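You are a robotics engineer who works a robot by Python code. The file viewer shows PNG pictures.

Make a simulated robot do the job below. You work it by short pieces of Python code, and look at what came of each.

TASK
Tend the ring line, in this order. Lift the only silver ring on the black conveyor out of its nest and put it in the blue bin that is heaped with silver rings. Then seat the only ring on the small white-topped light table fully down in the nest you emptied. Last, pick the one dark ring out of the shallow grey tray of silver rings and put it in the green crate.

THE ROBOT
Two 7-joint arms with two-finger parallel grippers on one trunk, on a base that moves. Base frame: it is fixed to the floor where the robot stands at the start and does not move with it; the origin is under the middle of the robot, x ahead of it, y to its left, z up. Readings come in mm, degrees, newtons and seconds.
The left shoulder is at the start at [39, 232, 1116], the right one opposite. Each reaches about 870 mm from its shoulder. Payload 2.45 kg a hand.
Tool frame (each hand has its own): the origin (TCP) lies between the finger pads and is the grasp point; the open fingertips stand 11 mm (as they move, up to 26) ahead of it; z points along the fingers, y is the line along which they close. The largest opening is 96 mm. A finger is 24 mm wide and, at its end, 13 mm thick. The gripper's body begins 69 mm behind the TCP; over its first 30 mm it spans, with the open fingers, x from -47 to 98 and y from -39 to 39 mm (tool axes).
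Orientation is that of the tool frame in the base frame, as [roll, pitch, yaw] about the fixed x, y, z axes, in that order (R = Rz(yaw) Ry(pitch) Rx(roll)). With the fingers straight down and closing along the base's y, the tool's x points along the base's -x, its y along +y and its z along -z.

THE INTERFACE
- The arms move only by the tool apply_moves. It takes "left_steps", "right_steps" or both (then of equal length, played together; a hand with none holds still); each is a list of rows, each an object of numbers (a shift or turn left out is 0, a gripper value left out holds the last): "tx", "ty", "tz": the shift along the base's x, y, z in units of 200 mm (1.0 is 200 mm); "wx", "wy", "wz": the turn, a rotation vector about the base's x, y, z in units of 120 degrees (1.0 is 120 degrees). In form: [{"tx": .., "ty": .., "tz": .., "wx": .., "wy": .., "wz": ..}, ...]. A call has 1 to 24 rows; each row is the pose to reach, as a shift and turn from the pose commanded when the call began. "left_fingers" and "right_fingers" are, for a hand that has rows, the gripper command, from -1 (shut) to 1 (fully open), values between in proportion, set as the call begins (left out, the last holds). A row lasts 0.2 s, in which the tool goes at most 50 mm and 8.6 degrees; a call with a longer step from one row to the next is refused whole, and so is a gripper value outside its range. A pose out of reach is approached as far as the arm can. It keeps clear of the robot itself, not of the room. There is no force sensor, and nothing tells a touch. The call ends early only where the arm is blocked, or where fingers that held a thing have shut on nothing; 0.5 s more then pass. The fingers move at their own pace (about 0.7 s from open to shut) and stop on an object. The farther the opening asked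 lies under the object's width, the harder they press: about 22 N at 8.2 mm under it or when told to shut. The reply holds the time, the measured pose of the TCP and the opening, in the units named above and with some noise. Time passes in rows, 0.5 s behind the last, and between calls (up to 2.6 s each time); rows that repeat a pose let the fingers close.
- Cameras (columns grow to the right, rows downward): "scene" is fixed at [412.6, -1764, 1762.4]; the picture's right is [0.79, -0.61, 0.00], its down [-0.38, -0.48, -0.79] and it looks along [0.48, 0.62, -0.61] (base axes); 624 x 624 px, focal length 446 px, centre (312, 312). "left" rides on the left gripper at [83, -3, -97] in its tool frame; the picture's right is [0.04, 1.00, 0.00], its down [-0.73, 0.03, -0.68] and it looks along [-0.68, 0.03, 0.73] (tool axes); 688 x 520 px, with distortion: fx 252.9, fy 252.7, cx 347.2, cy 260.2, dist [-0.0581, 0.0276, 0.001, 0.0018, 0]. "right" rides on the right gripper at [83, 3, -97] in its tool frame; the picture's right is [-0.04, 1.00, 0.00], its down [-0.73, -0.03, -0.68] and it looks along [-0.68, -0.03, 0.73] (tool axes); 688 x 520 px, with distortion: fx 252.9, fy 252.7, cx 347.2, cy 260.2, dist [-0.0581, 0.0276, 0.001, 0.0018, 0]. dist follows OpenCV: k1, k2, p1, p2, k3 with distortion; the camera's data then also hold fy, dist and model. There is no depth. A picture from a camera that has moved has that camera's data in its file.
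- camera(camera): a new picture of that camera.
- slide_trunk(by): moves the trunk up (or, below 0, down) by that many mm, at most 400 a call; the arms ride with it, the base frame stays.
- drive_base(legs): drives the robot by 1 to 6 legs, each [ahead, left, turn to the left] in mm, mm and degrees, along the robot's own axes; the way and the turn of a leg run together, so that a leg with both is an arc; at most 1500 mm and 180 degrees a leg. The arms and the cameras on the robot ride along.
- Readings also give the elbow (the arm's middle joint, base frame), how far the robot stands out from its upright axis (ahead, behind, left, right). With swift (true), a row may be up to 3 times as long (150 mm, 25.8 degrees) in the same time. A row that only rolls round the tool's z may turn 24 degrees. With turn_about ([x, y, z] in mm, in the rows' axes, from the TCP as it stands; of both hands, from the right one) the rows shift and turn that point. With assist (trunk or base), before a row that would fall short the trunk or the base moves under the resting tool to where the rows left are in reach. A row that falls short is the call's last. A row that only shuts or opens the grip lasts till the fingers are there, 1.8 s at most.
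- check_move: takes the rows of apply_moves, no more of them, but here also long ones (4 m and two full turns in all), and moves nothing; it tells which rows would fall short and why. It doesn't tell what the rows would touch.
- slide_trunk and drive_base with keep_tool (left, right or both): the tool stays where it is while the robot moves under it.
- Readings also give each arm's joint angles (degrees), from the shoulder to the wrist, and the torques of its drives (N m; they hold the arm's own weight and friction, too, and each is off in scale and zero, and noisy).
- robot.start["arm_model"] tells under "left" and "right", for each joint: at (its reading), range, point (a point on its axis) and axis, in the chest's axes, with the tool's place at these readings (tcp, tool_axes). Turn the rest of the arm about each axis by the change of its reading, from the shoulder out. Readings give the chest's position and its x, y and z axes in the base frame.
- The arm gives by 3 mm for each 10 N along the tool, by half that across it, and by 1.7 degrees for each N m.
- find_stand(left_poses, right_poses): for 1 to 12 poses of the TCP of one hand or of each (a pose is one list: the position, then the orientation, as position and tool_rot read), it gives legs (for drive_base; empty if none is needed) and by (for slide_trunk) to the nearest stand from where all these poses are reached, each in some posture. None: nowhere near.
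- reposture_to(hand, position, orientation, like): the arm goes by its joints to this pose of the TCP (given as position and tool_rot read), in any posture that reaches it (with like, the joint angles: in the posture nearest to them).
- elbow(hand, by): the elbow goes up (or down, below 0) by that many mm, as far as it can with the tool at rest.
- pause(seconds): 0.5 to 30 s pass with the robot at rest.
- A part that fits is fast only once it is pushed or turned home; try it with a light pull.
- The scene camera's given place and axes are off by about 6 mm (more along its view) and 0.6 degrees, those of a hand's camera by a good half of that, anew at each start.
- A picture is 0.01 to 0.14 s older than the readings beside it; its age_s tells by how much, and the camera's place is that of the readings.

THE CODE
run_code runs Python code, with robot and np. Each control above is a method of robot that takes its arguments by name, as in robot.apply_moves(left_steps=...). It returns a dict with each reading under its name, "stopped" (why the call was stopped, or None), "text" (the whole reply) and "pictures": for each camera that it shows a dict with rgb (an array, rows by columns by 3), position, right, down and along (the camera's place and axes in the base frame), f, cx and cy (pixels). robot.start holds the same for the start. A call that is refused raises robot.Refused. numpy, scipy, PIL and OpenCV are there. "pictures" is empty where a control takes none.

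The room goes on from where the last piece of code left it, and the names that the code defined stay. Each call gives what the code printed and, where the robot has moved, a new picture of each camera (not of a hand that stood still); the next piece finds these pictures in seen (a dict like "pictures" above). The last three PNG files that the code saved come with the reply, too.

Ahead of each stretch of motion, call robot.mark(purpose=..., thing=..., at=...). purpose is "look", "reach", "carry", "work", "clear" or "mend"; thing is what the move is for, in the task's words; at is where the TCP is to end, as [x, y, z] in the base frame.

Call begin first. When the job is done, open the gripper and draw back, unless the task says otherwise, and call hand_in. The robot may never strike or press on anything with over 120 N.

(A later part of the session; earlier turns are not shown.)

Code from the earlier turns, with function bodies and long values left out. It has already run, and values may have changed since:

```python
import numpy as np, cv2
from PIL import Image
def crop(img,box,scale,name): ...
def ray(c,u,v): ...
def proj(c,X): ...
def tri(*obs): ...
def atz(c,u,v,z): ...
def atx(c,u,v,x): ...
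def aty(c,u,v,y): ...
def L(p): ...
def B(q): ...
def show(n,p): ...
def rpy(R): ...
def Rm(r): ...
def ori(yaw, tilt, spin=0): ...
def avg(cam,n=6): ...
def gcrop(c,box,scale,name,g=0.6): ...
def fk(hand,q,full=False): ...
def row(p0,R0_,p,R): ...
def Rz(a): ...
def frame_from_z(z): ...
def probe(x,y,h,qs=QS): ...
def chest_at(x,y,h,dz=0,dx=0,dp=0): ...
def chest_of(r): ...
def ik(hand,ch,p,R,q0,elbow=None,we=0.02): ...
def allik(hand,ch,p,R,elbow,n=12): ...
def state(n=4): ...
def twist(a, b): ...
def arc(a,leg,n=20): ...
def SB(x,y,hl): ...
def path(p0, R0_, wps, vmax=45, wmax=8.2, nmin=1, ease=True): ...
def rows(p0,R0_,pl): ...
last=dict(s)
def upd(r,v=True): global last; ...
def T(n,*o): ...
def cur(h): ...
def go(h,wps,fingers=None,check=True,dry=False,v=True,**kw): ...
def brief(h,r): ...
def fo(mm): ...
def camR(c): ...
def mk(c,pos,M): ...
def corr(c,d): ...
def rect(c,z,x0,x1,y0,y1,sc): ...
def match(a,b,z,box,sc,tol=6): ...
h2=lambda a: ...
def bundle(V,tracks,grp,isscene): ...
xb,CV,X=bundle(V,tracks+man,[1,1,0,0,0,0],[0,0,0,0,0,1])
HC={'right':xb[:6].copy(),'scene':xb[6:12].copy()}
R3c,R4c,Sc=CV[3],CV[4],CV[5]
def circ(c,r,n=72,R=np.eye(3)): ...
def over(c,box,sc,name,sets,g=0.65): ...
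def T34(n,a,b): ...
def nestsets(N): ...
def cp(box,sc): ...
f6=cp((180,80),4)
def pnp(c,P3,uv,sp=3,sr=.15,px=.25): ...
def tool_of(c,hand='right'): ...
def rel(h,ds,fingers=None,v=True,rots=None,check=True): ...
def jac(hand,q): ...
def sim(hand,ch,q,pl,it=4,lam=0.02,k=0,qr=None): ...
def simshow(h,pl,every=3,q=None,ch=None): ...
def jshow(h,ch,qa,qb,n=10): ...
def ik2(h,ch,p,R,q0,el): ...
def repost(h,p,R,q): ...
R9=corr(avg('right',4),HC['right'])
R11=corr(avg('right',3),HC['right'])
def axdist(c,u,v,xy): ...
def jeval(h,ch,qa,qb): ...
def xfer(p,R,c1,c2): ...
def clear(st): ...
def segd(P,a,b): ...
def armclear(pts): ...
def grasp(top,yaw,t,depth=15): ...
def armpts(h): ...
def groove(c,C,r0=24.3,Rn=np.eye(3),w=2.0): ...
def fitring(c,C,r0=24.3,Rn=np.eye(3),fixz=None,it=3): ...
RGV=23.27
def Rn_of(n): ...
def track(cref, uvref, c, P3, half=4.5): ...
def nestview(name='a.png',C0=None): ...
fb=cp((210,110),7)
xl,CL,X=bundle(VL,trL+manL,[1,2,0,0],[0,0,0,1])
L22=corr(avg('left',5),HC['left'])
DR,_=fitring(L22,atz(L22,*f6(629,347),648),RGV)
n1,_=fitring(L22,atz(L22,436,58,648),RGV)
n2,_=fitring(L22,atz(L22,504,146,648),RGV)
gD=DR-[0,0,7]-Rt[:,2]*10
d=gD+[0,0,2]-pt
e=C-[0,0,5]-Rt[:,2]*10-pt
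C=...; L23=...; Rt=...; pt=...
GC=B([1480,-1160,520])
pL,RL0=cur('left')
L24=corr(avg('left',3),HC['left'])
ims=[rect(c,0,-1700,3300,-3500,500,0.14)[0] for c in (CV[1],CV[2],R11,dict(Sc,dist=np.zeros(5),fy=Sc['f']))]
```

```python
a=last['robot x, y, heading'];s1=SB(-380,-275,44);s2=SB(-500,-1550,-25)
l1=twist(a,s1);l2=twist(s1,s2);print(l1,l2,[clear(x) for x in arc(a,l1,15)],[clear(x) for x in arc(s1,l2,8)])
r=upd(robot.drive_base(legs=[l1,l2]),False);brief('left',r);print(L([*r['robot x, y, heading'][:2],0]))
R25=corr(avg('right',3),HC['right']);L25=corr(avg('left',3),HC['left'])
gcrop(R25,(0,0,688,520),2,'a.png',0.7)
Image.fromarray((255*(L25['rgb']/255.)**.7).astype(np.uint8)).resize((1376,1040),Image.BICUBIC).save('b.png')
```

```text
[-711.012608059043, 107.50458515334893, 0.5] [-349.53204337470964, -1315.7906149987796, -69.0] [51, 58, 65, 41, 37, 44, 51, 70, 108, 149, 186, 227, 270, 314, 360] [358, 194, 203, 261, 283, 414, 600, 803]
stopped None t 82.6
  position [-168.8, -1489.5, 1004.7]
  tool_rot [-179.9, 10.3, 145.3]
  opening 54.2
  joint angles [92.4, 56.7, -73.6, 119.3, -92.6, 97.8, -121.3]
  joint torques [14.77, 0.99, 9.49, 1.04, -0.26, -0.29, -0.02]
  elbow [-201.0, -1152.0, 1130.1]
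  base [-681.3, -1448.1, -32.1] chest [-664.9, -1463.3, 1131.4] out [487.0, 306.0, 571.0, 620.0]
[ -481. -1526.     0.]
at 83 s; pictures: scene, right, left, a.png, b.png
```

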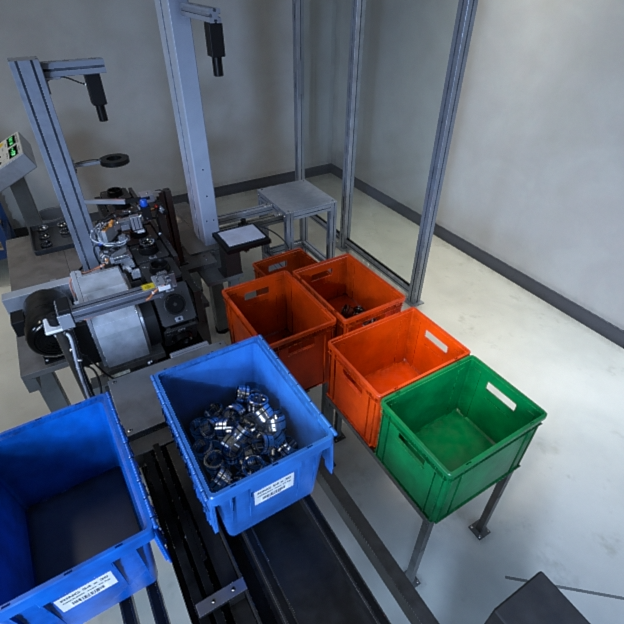

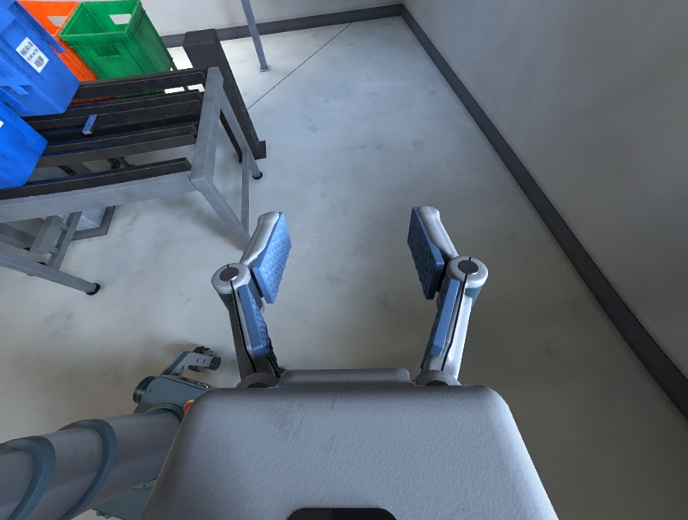

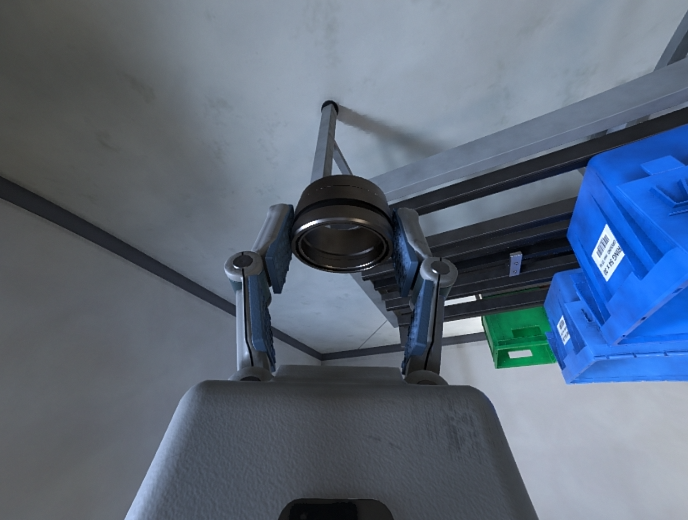

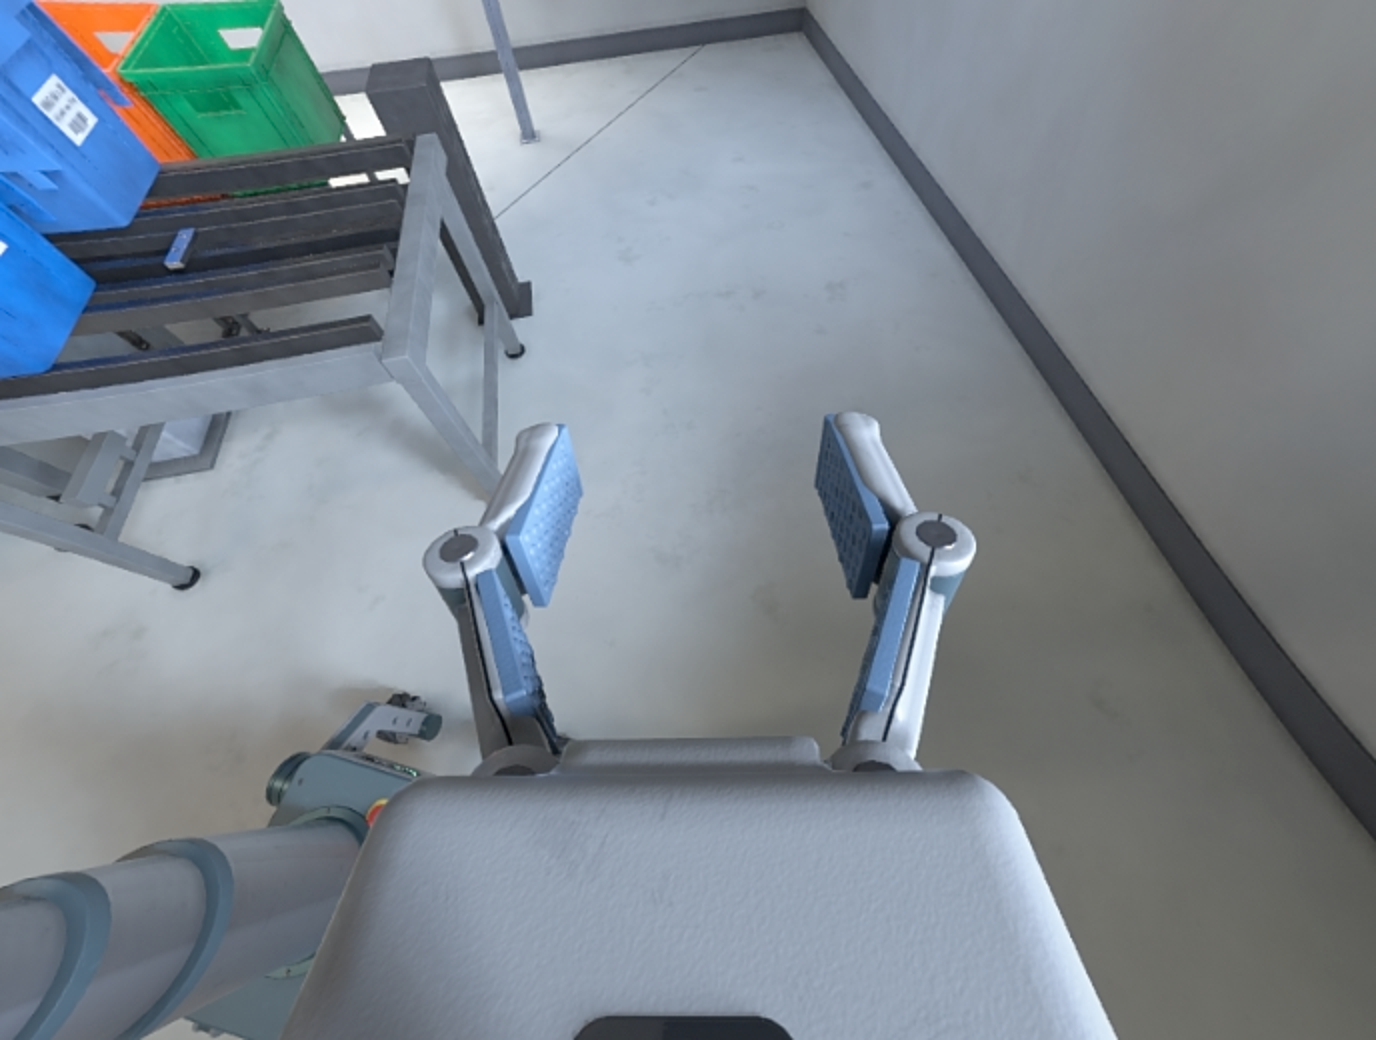

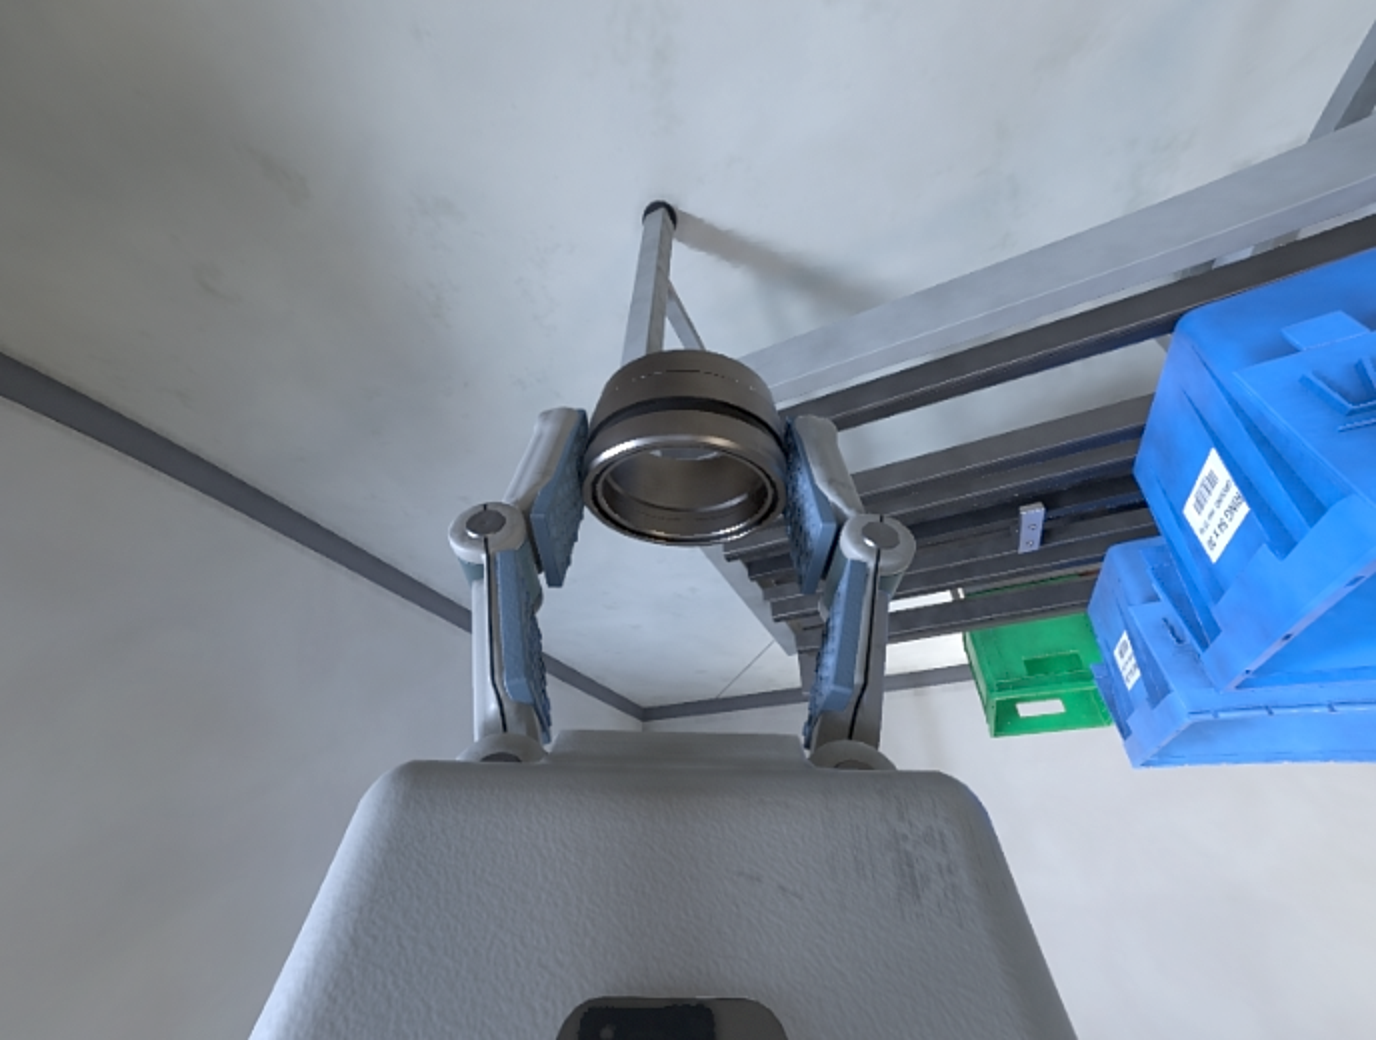

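```python
for n,uv in [('pole',(530,139)),('post base',(532,316)),('post base2',(532,282)),('leg',(514,349)),('crack',(497,217)),('crack2',(703,45)),('corner',(802,31)),('wall',(1080,440))]: show(n,atz(R25,*h2(uv),0))
show('leg',atz(L25,*h2((659,215)),0))
T('post top',(R25,*h2((371,65))),(Sc,540.5,571))
T('g near -y',(R25,*h2((262,70))),(Sc,200+752/3,150+990/3),(R11,462,12))
T('g near +y',(R25,*h2((116,72))),(Sc,200+543/3,150+752/3),(R11,338,70))
T('g far -y',(L25,*h2((992,736))),(Sc,200+1042/3,150+792/3))
T('g bottom near -y',(Sc,200+705/3,150+1117/3),(R11,426,99))
for n,uv in [('in near+y',(563,752)),('in far+y',(813,630)),('in far-y',(1020,790)),('in near-y',(752,965))]: show(n,atz(Sc,200+uv[0]/3-.5,150+uv[1]/3-.5,720))
for z in (440,460,480): show('floor far+y',atz(Sc,200+772/3-.5,150+778/3-.5,z))
for n,u,v in [('gleg1',480,531),('gleg2',411,582)]: show(n,atz(Sc,u,v,0))
```

```text
pole [ 2160.6 -2103.7     0. ] line [ 2423. -1795.     0.]
post base [  892.7 -1911.8     0. ] line [ 1141. -1775.     0.]
post base2 [ 1082.8 -1942.2     0. ] line [ 1333. -1780.     0.]
leg [  749.4 -1824.6     0. ] line [  987. -1708.     0.]
crack [ 1569.6 -1866.9     0. ] line [ 1806. -1640.     0.]
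crack2 [ 2790.5 -3205.9     0. ] line [ 3195. -2803.     0.]
corner [ 2719.3 -3784.2     0. ] line [ 3202. -3386.     0.]
wall [ -223.3 -3376.4     0. ] line [  231. -3376.     0.]
leg [   64.9 -1734.9     0. ] line [  297. -1711.     0.]
post top [ 1086.9 -1744.7   692.7] line [ 1311. -1583.   693.] [2.7, 2.7]
g near -y [ 1096.2 -1492.    713.7] line [ 1286. -1332.   714.] [7.8, 8.7, 2.6]
g near +y [ 1128.6 -1195.3   722.8] line [ 1279. -1033.   723.] [3.8, 3.8, 5.6]
g far -y [ 1487.3 -1526.    715.9] line [ 1678. -1313.   716.] [3.2, 3.2]
g bottom near -y [ 1096.  -1479.    476.3] line [ 1284. -1319.   476.] [5.6, 5.6]
in near+y [ 1150.6 -1200.4   720. ] line [ 1301. -1035.   720.]
in far+y [ 1496.4 -1245.8   720. ] line [ 1650. -1034.   720.]
in far-y [ 1470.4 -1507.4   720. ] line [ 1659. -1297.   720.]
in near-y [ 1108.5 -1468.6   720. ] line [ 1295. -1307.   720.]
floor far+y [ 1526.2 -1238.3   440. ] line [ 1678. -1023.   440.]
floor far+y [ 1509.4 -1246.3   460. ] line [ 1663. -1033.   460.]
floor far+y [ 1492.5 -1254.2   480. ] line [ 1647. -1043.   480.]
gleg1 [ 1470.8 -1504.7     0. ] line [ 1659. -1294.     0.]
gleg2 [ 1117.9 -1463.1     0. ] line [ 1304. -1300.     0.]
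at 83 s; pictures: none, as the robot has not moved
```

```python
OBS=[(B([297,-1711,0]),45),(B([987,-1708,0]),45),(B([1141,-1778,0]),0),(B([1335,-1782,0]),0),(B([1335,-1665,0]),0),(B([1335,-1550,0]),0),(B([1659,-1294,0]),50),(B([1304,-1300,0]),50),(B([2423,-1795,0]),60)]
a=last['robot x, y, heading'];sts=[a,SB(50,-2240,0),SB(1200,-2290,0),SB(1630,-2120,72)]
legs=[twist(x,y) for x,y in zip(sts,sts[1:])]
for x,l in zip(sts,legs): print(np.round(l),[clear(y) for y in arc(x,l,8)])
assert min(clear(y) for x,l in zip(sts,legs) for y in arc(x,l,12))>100
r=upd(robot.drive_base(legs=legs),False);brief('left',r);print(L([*r['robot x, y, heading'][:2],0]))
R26=corr(avg('right',3),HC['right']);L26=corr(avg('left',3),HC['left'])
gcrop(R26,(0,0,688,520),2,'a.png',0.7);gcrop(L26,(0,0,688,520),2,'b.png',0.7)
```

```text
[ 675. -590.   24.] [383, 309, 240, 184, 153, 157, 196, 254]
[1150.  -50.    0.] [265, 290, 273, 283, 278, 270, 272, 279]
[ 479. -123.   72.] [271, 260, 247, 232, 215, 196, 176, 155]
stopped None t 96.3
  position [1330.8, -1871.2, 1004.2]
  tool_rot [-179.9, 10.3, -121.1]
  opening 54.2
  joint angles [92.6, 56.3, -73.7, 119.2, -92.6, 98.0, -121.0]
  joint torques [15.4, -0.17, 9.43, 0.47, -0.11, -0.13, 0.12]
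  elbow [999.5, -1924.2, 1133.6]
  base [1324.5, -2385.5, 61.3] chest [1332.7, -2367.3, 1130.4] out [488.0, 313.0, 573.0, 619.0]
[ 1632. -2187.     0.]
at 96 s; pictures: scene, right, left, a.png, b.png
```

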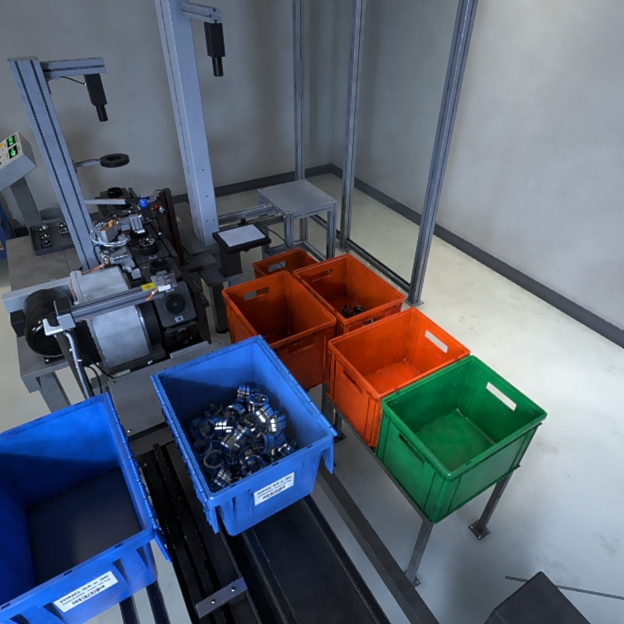

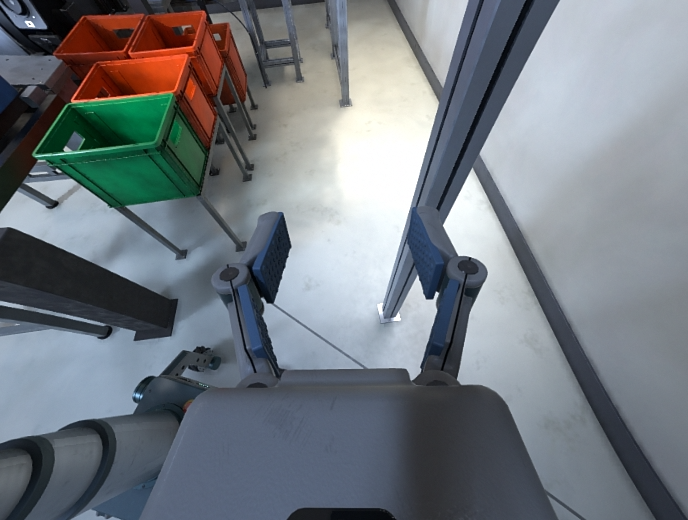

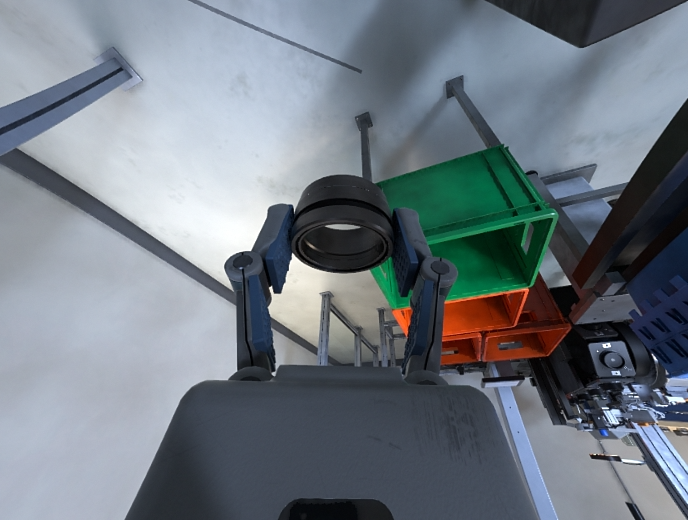

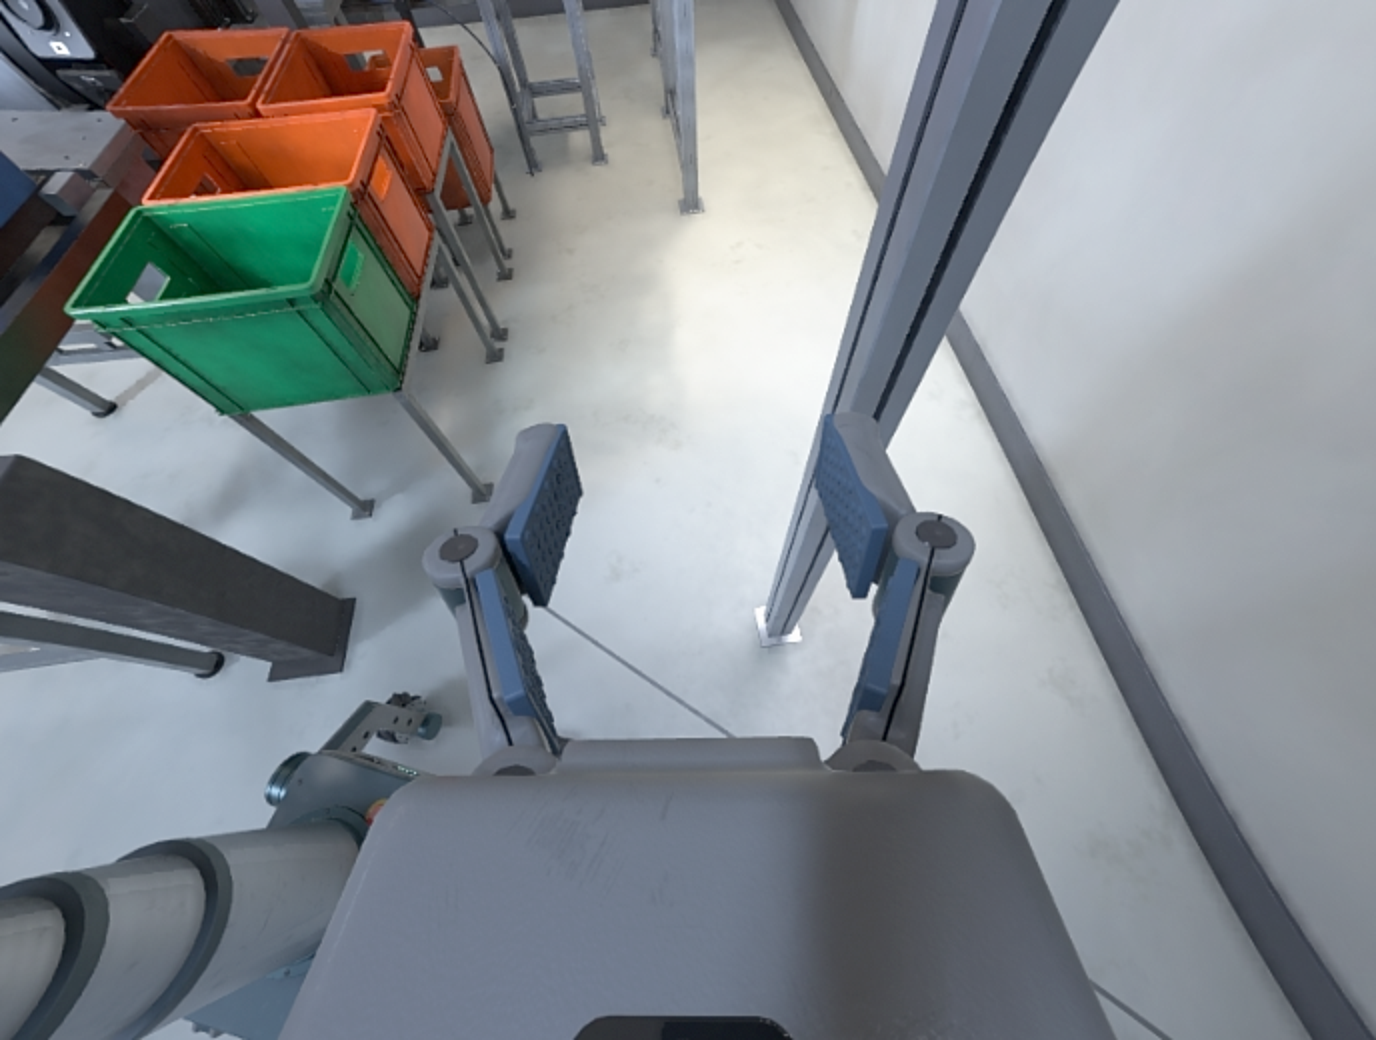

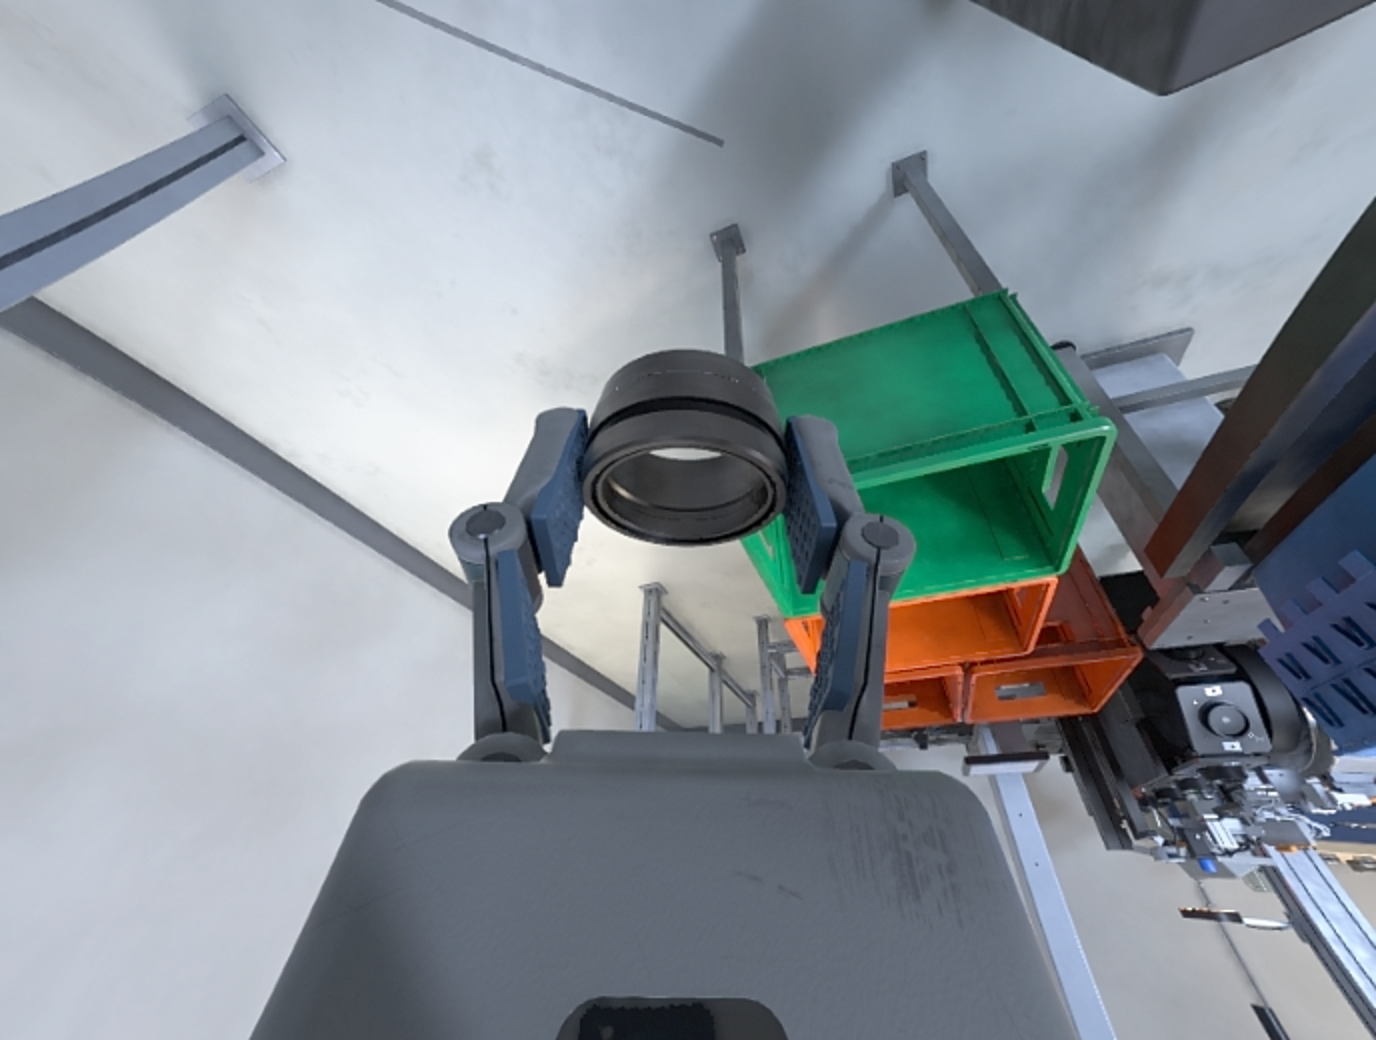

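```python
for n,uv in [('pole',(780,630)),('post base',(342,672)),('post base2',(356,598)),('gleg',(362,509)),('gleg',(482,492))]: show(n,atz(R26,*h2(uv),0))
T('rim -x-y',(R26,*h2((65,309))),(L26,*h2((1116,424))))
T('rim -x+y',(R26,*h2((135,207))),(L26,*h2((1065,575))))
T('rim +x+y',(R26,*h2((346,186))),(L26,*h2((783,617))))
T('bottom',(R26,*h2((228,416))),(L26,*h2((1008,290))))
T('line end',(L26,*h2((723,144))),(Sc,505,577))
a=last['robot x, y, heading'];stG=SB(1650,-1660,80);lg=twist(a,stG);print(lg,[clear(y) for y in arc(a,lg,10)])
c0=chest_of(last);M=Rz(stG[2]-a[2]);cG=(M@(c0[0]-[a[0],a[1],0])+[stG[0],stG[1],0],M@c0[1])
pL,RL0=xfer(*cur('left'),c0,cG);print(L(pL),rpy(RL0))
print('right arm',[L(cG[0]+cG[1]@p) for p in fk('right',last['right_joint angles'],True)[2][[3,5]]])
simshow('left',path(pL,RL0,[(B([1480,-1140,800]),ori(78,16,0)),(B([1480,-1130,510]),ori(78,16,0))]),2,ch=cG)
```

```text
pole [ 2169.7 -2111.3     0. ] line [ 2433. -1802.     0.]
post base [ 1076.8 -1931.6     0. ] line [ 1326. -1770.     0.]
post base2 [ 1103.3 -1736.9     0. ] line [ 1326. -1573.     0.]
gleg [ 1106.1 -1454.      0. ] line [ 1291. -1293.     0.]
gleg [ 1464.8 -1497.3     0. ] line [ 1652. -1288.     0.]
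rim -x-y [ 1086.9 -1476.2   720.9] line [ 1275. -1317.   721.] [4.6, 4.6]
rim -x+y [ 1121.7 -1189.4   723.3] line [ 1271. -1028.   723.] [0.0, 0.0]
rim +x+y [ 1513.6 -1253.1   727.7] line [ 1668. -1039.   728.] [3.3, 3.3]
bottom [ 1089.8 -1462.8   442.9] line [ 1276. -1304.   443.] [2.3, 2.3]
line end [ 1.3973e+03 -1.6673e+03  6.0000e-01] line [ 1.608e+03 -1.465e+03  1.000e+00] [6.2, 6.2]
[512.9254382526217, 123.727160195447, 11.0] [175, 159, 145, 144, 146, 137, 133, 112, 76, 59]
[ 1491. -1171.  1004.] [-179.9   10.3 -110.1]
right arm [array([ 2142., -1882.,  1072.]), array([ 2229., -1607.,  1207.])]
0 [  90.   56.  -75.  119.  -96.   96. -121.] tcp [ 1490. -1168.   984.] elb [ 1195. -1328.  1123.] wr [ 1482. -1206.  1187.] 0
2 [  82.   57.  -80.  119. -108.   87. -118.] tcp [ 1486. -1155.   902.] elb [ 1190. -1336.  1090.] wr [ 1479. -1202.  1103.] 0
4 [  74.   56.  -84.  115. -119.   78. -114.] tcp [ 1481. -1143.   820.] elb [ 1194. -1340.  1058.] wr [ 1476. -1198.  1019.] 0
6 [  67.   53.  -88.  108. -128.   69. -113.] tcp [ 1480. -1138.   738.] elb [ 1207. -1340.  1024.] wr [ 1476. -1195.   936.] 0
8 [  60.   48.  -91.   97. -133.   60. -113.] tcp [ 1480. -1135.   655.] elb [ 1228. -1340.   988.] wr [ 1476. -1192.   854.] 0
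10 [  54.   41.  -93.   82. -137.   51. -114.] tcp [ 1480. -1132.   572.] elb [ 1261. -1342.   949.] wr [ 1476. -1189.   771.] 0
12 [  50.   34.  -94.   68. -137.   42. -117.] tcp [ 1480. -1130.   510.] elb [ 1296. -1346.   918.] wr [ 1476. -1187.   709.] 0
at 96 s; pictures: none, as the robot has not moved
```

```python
r=upd(robot.drive_base(legs=[lg]),False);brief('left',r);print(L([*r['robot x, y, heading'][:2],0]),L(cur('left')[0]))
R27=corr(avg('right',3),HC['right']);L27=corr(avg('left',4),HC['left'])
gcrop(L27,(0,0,688,400),2,'b.png',0.6)
```

```text
stopped None t 99.2
  position [1317.9, -1352.5, 1003.0]
  tool_rot [-179.7, 10.2, -110.1]
  opening 54.2
  joint angles [92.6, 56.4, -73.6, 119.4, -92.5, 98.0, -120.9]
  joint torques [15.08, 0.49, 9.53, 1.41, -0.12, -0.23, 0.0]
  elbow [1003.1, -1473.3, 1132.6]
  base [1406.8, -1858.8, 72.7] chest [1416.0, -1839.0, 1130.6] out [489.0, 300.0, 575.0, 617.0]
[ 1643. -1654.     0.] [ 1487. -1164.  1003.]
at 99 s; pictures: scene, right, left, b.png
```

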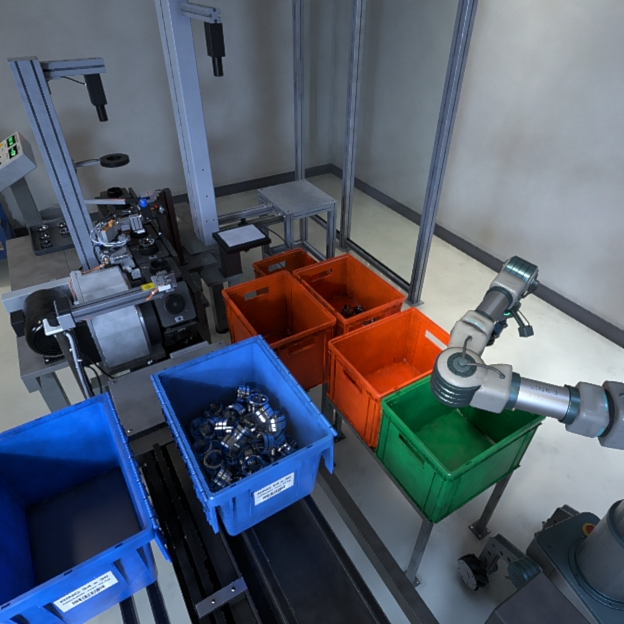

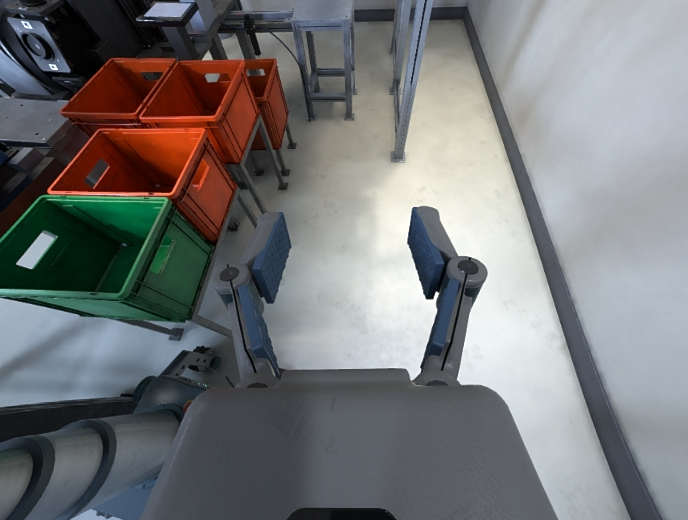

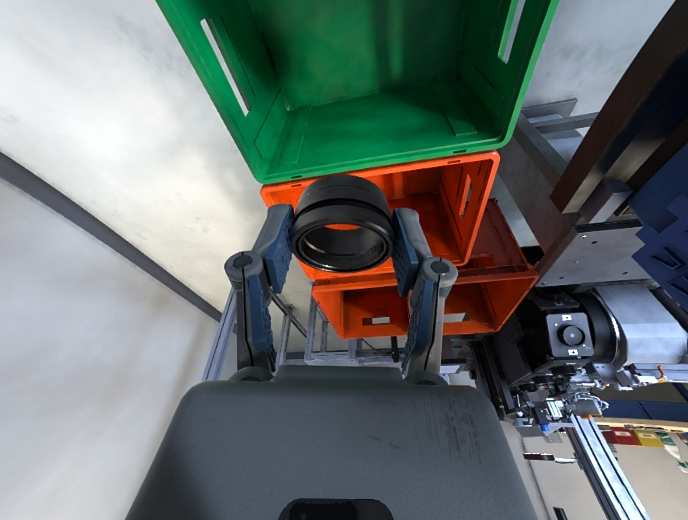

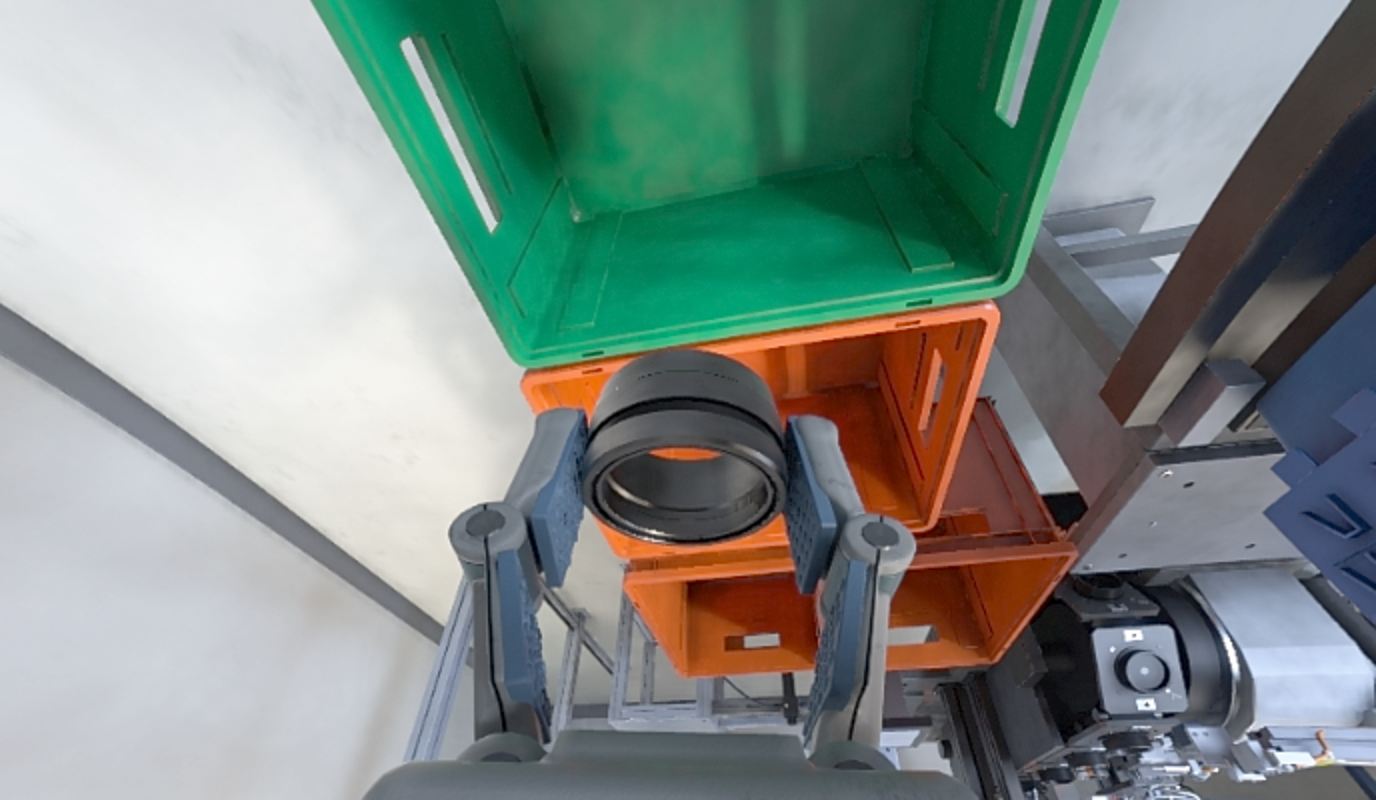

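```python
T('floor corner',(L27,*h2((577,216))),(R27,124,245),(Sc,200+772/3-.5,150+778/3-.5))
T('floor corner',(L27,*h2((577,216))),(Sc,200+772/3-.5,150+778/3-.5))
T('rim +x+y',(L27,*h2((521,364))),(R27,170,198))
for z in (450,460): print([L(atz(L27,*h2(uv),z)) for uv in [(577,216),(912,152),(500,0),(930,0),(700,0)]])
print([L(atz(L27,*h2(uv),723)) for uv in [(535,350),(1000,278)]])
for z in (470,500,540): print(z,L(atz(R11,373,17,z)),L(atz(R9,313,2,z)))
gcrop(R11,(300,0,470,90),7,'a.png',0.6);gcrop(R27,(0,180,230,330),6,'b.png',0.55)
pL,RL0=cur('left');RP=ori(78,15,0)
wps=[(B([1490,-1125,800]),RP),(B([1490,-1115,484]),RP)]
simshow('left',path(pL,RL0,wps),4);go('left',wps,dry=True)
```

```text
floor corner [ 1381.8 -1330.5   660.9] line [ 1548. -1133.   661.] [43.4, 22.2, 34.2]
floor corner [ 1485.5 -1262.7   488.2] line [ 1641. -1052.   488.] [5.0, 5.0]
rim +x+y [ 1512.1 -1241.6   718. ] line [ 1665. -1028.   718.] [3.3, 3.3]
[array([ 1654., -1044.,   450.]), array([ 1280., -1045.,   450.]), array([ 1658., -1226.,   450.]), array([ 1284., -1159.,   450.]), array([ 1483., -1195.,   450.])]
[array([ 1651., -1048.,   460.]), array([ 1283., -1048.,   460.]), array([ 1655., -1227.,   460.]), array([ 1287., -1160.,   460.]), array([ 1483., -1196.,   460.])]
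[array([ 1643., -1046.,   723.]), array([ 1286., -1048.,   723.])]
470 [ 1620. -1295.   470.] [ 1592. -1283.   470.]
500 [ 1589. -1278.   500.] [ 1561. -1268.   500.]
540 [ 1547. -1255.   540.] [ 1519. -1247.   540.]
0 [  90.   56.  -75.  119.  -96.   96. -121.] tcp [ 1488. -1160.   982.] elb [ 1193. -1321.  1121.] wr [ 1479. -1197.  1185.] 0
4 [  74.   53.  -85.  112. -119.   78. -114.] tcp [ 1490. -1127.   810.] elb [ 1204. -1323.  1051.] wr [ 1486. -1179.  1010.] 0
8 [  60.   44.  -91.   92. -132.   59. -114.] tcp [ 1490. -1120.   636.] elb [ 1245. -1326.   977.] wr [ 1486. -1173.   836.] 0
12 [  49.   28.  -94.   57. -132.   39. -122.] tcp [ 1490. -1115.   484.] elb [ 1328. -1337.   903.] wr [ 1486. -1168.   684.] 0
CHECK 13 every row is in reach
at 99 s; pictures: scene, a.png, b.png
```

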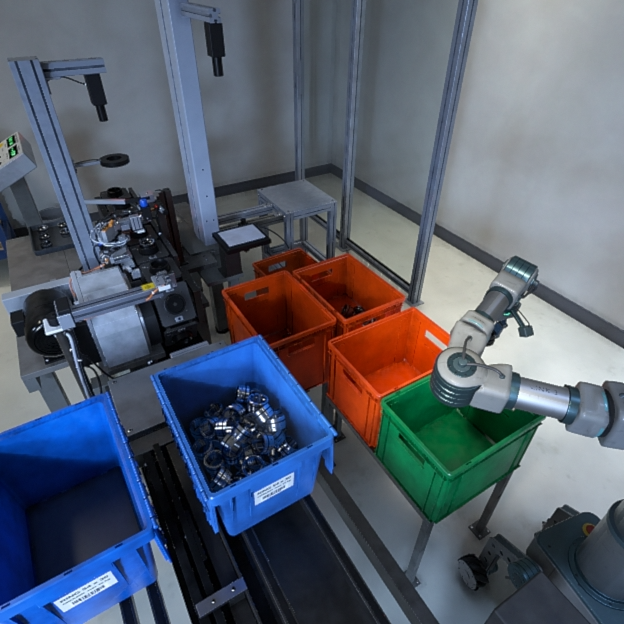

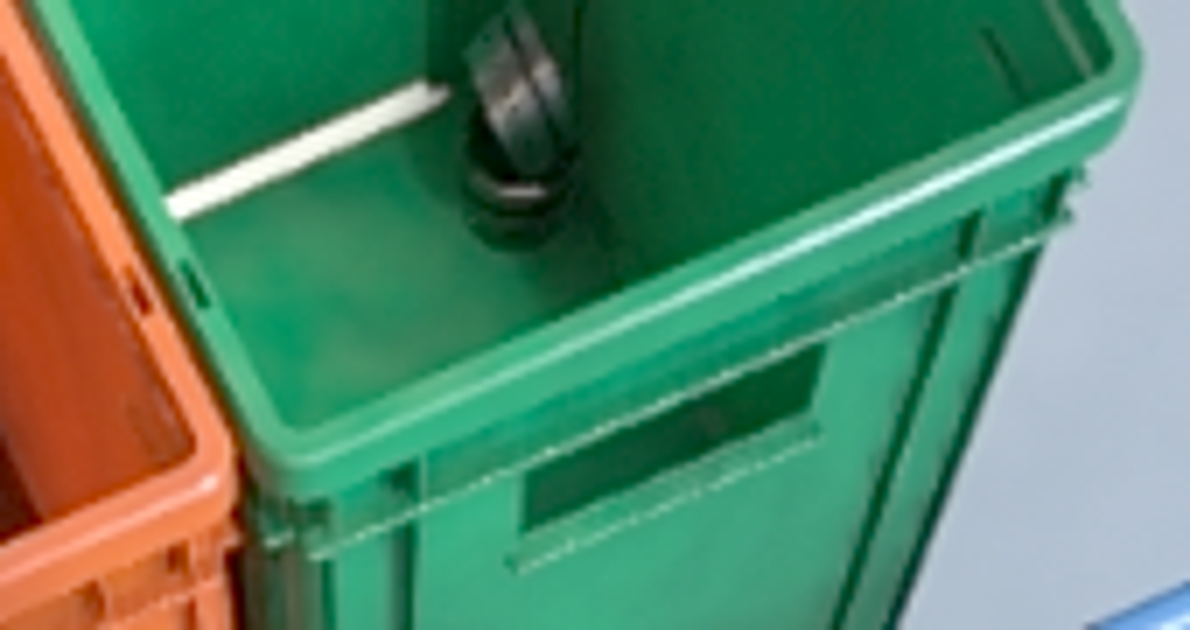

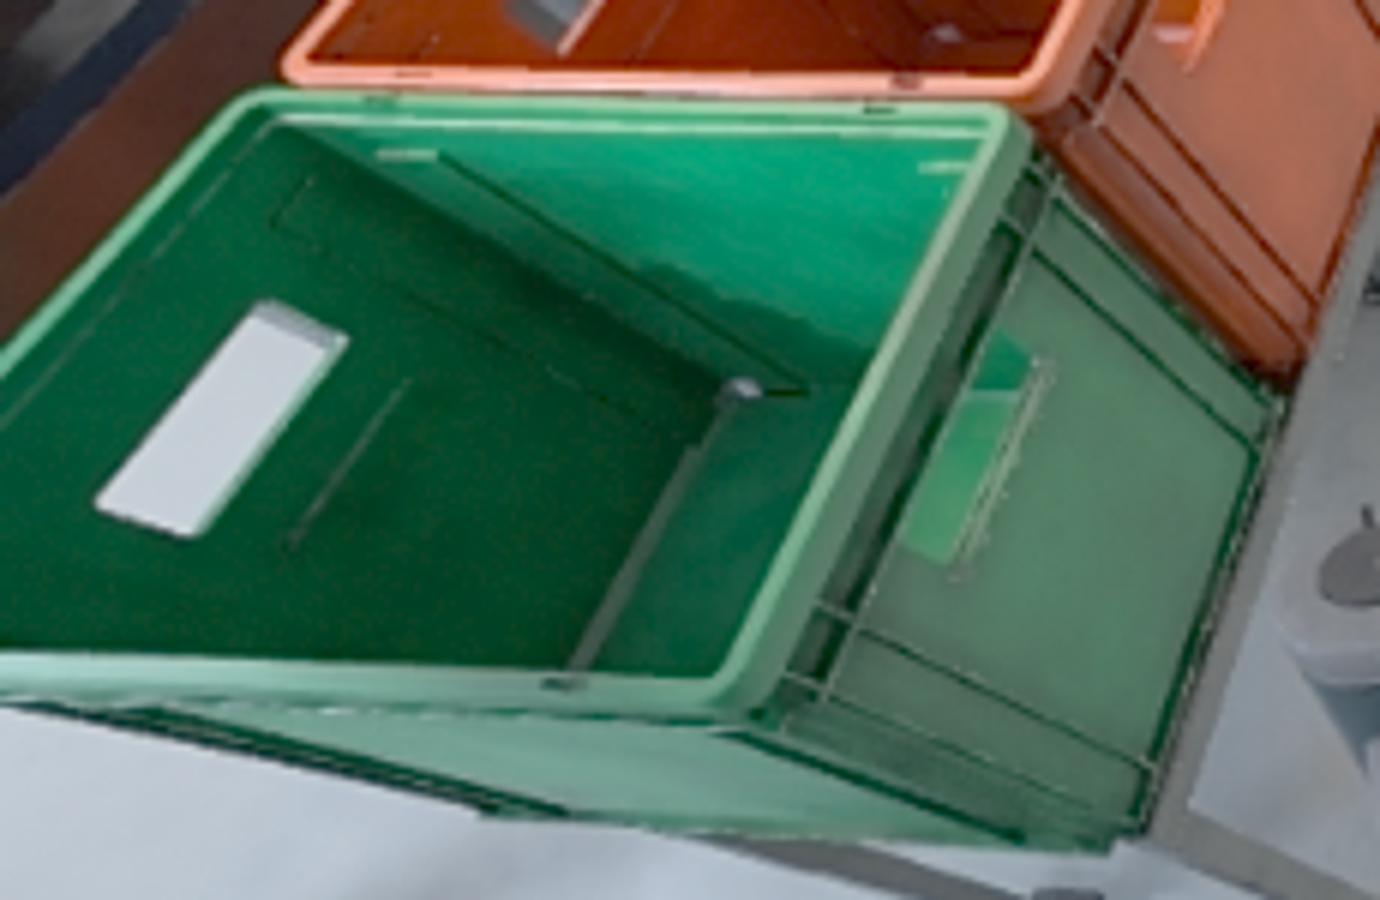

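```python
T('floor corner',(L27,*h2((908,152))),(R27,742/6-.5,180+392/6-.5))
RP=ori(80,16,0)
r=go('left',[(B([1490,-1125,800]),RP),(B([1490,-1115,565]),RP)],vmax=42)
L28=corr(avg('left',5),HC['left']);R28=corr(avg('right',3),HC['right'])
gcrop(L28,(0,0,688,400),2,'a.png',0.55);gcrop(R28,(0,100,260,350),4,'b.png',0.6)
```

```text
floor corner [ 1133.9 -1205.7   452.3] line [ 1285. -1043.   452.] [3.3, 3.3]
stopped None t 102.1
  position [1327.5, -1309.7, 565.3]
  tool_rot [180.0, 16.2, -99.9]
  opening 54.2
  joint angles [54.0, 38.4, -92.6, 79.8, -137.4, 51.1, -111.7]
  joint torques [15.38, 4.53, 7.22, 4.96, -0.39, -0.19, 0.04]
  elbow [1085.0, -1491.5, 943.3]
  base [1406.9, -1859.1, 72.7] chest [1418.3, -1840.4, 1131.4] out [525.0, 300.0, 491.0, 619.0]
at 102 s; pictures: scene, left, a.png, b.png
```

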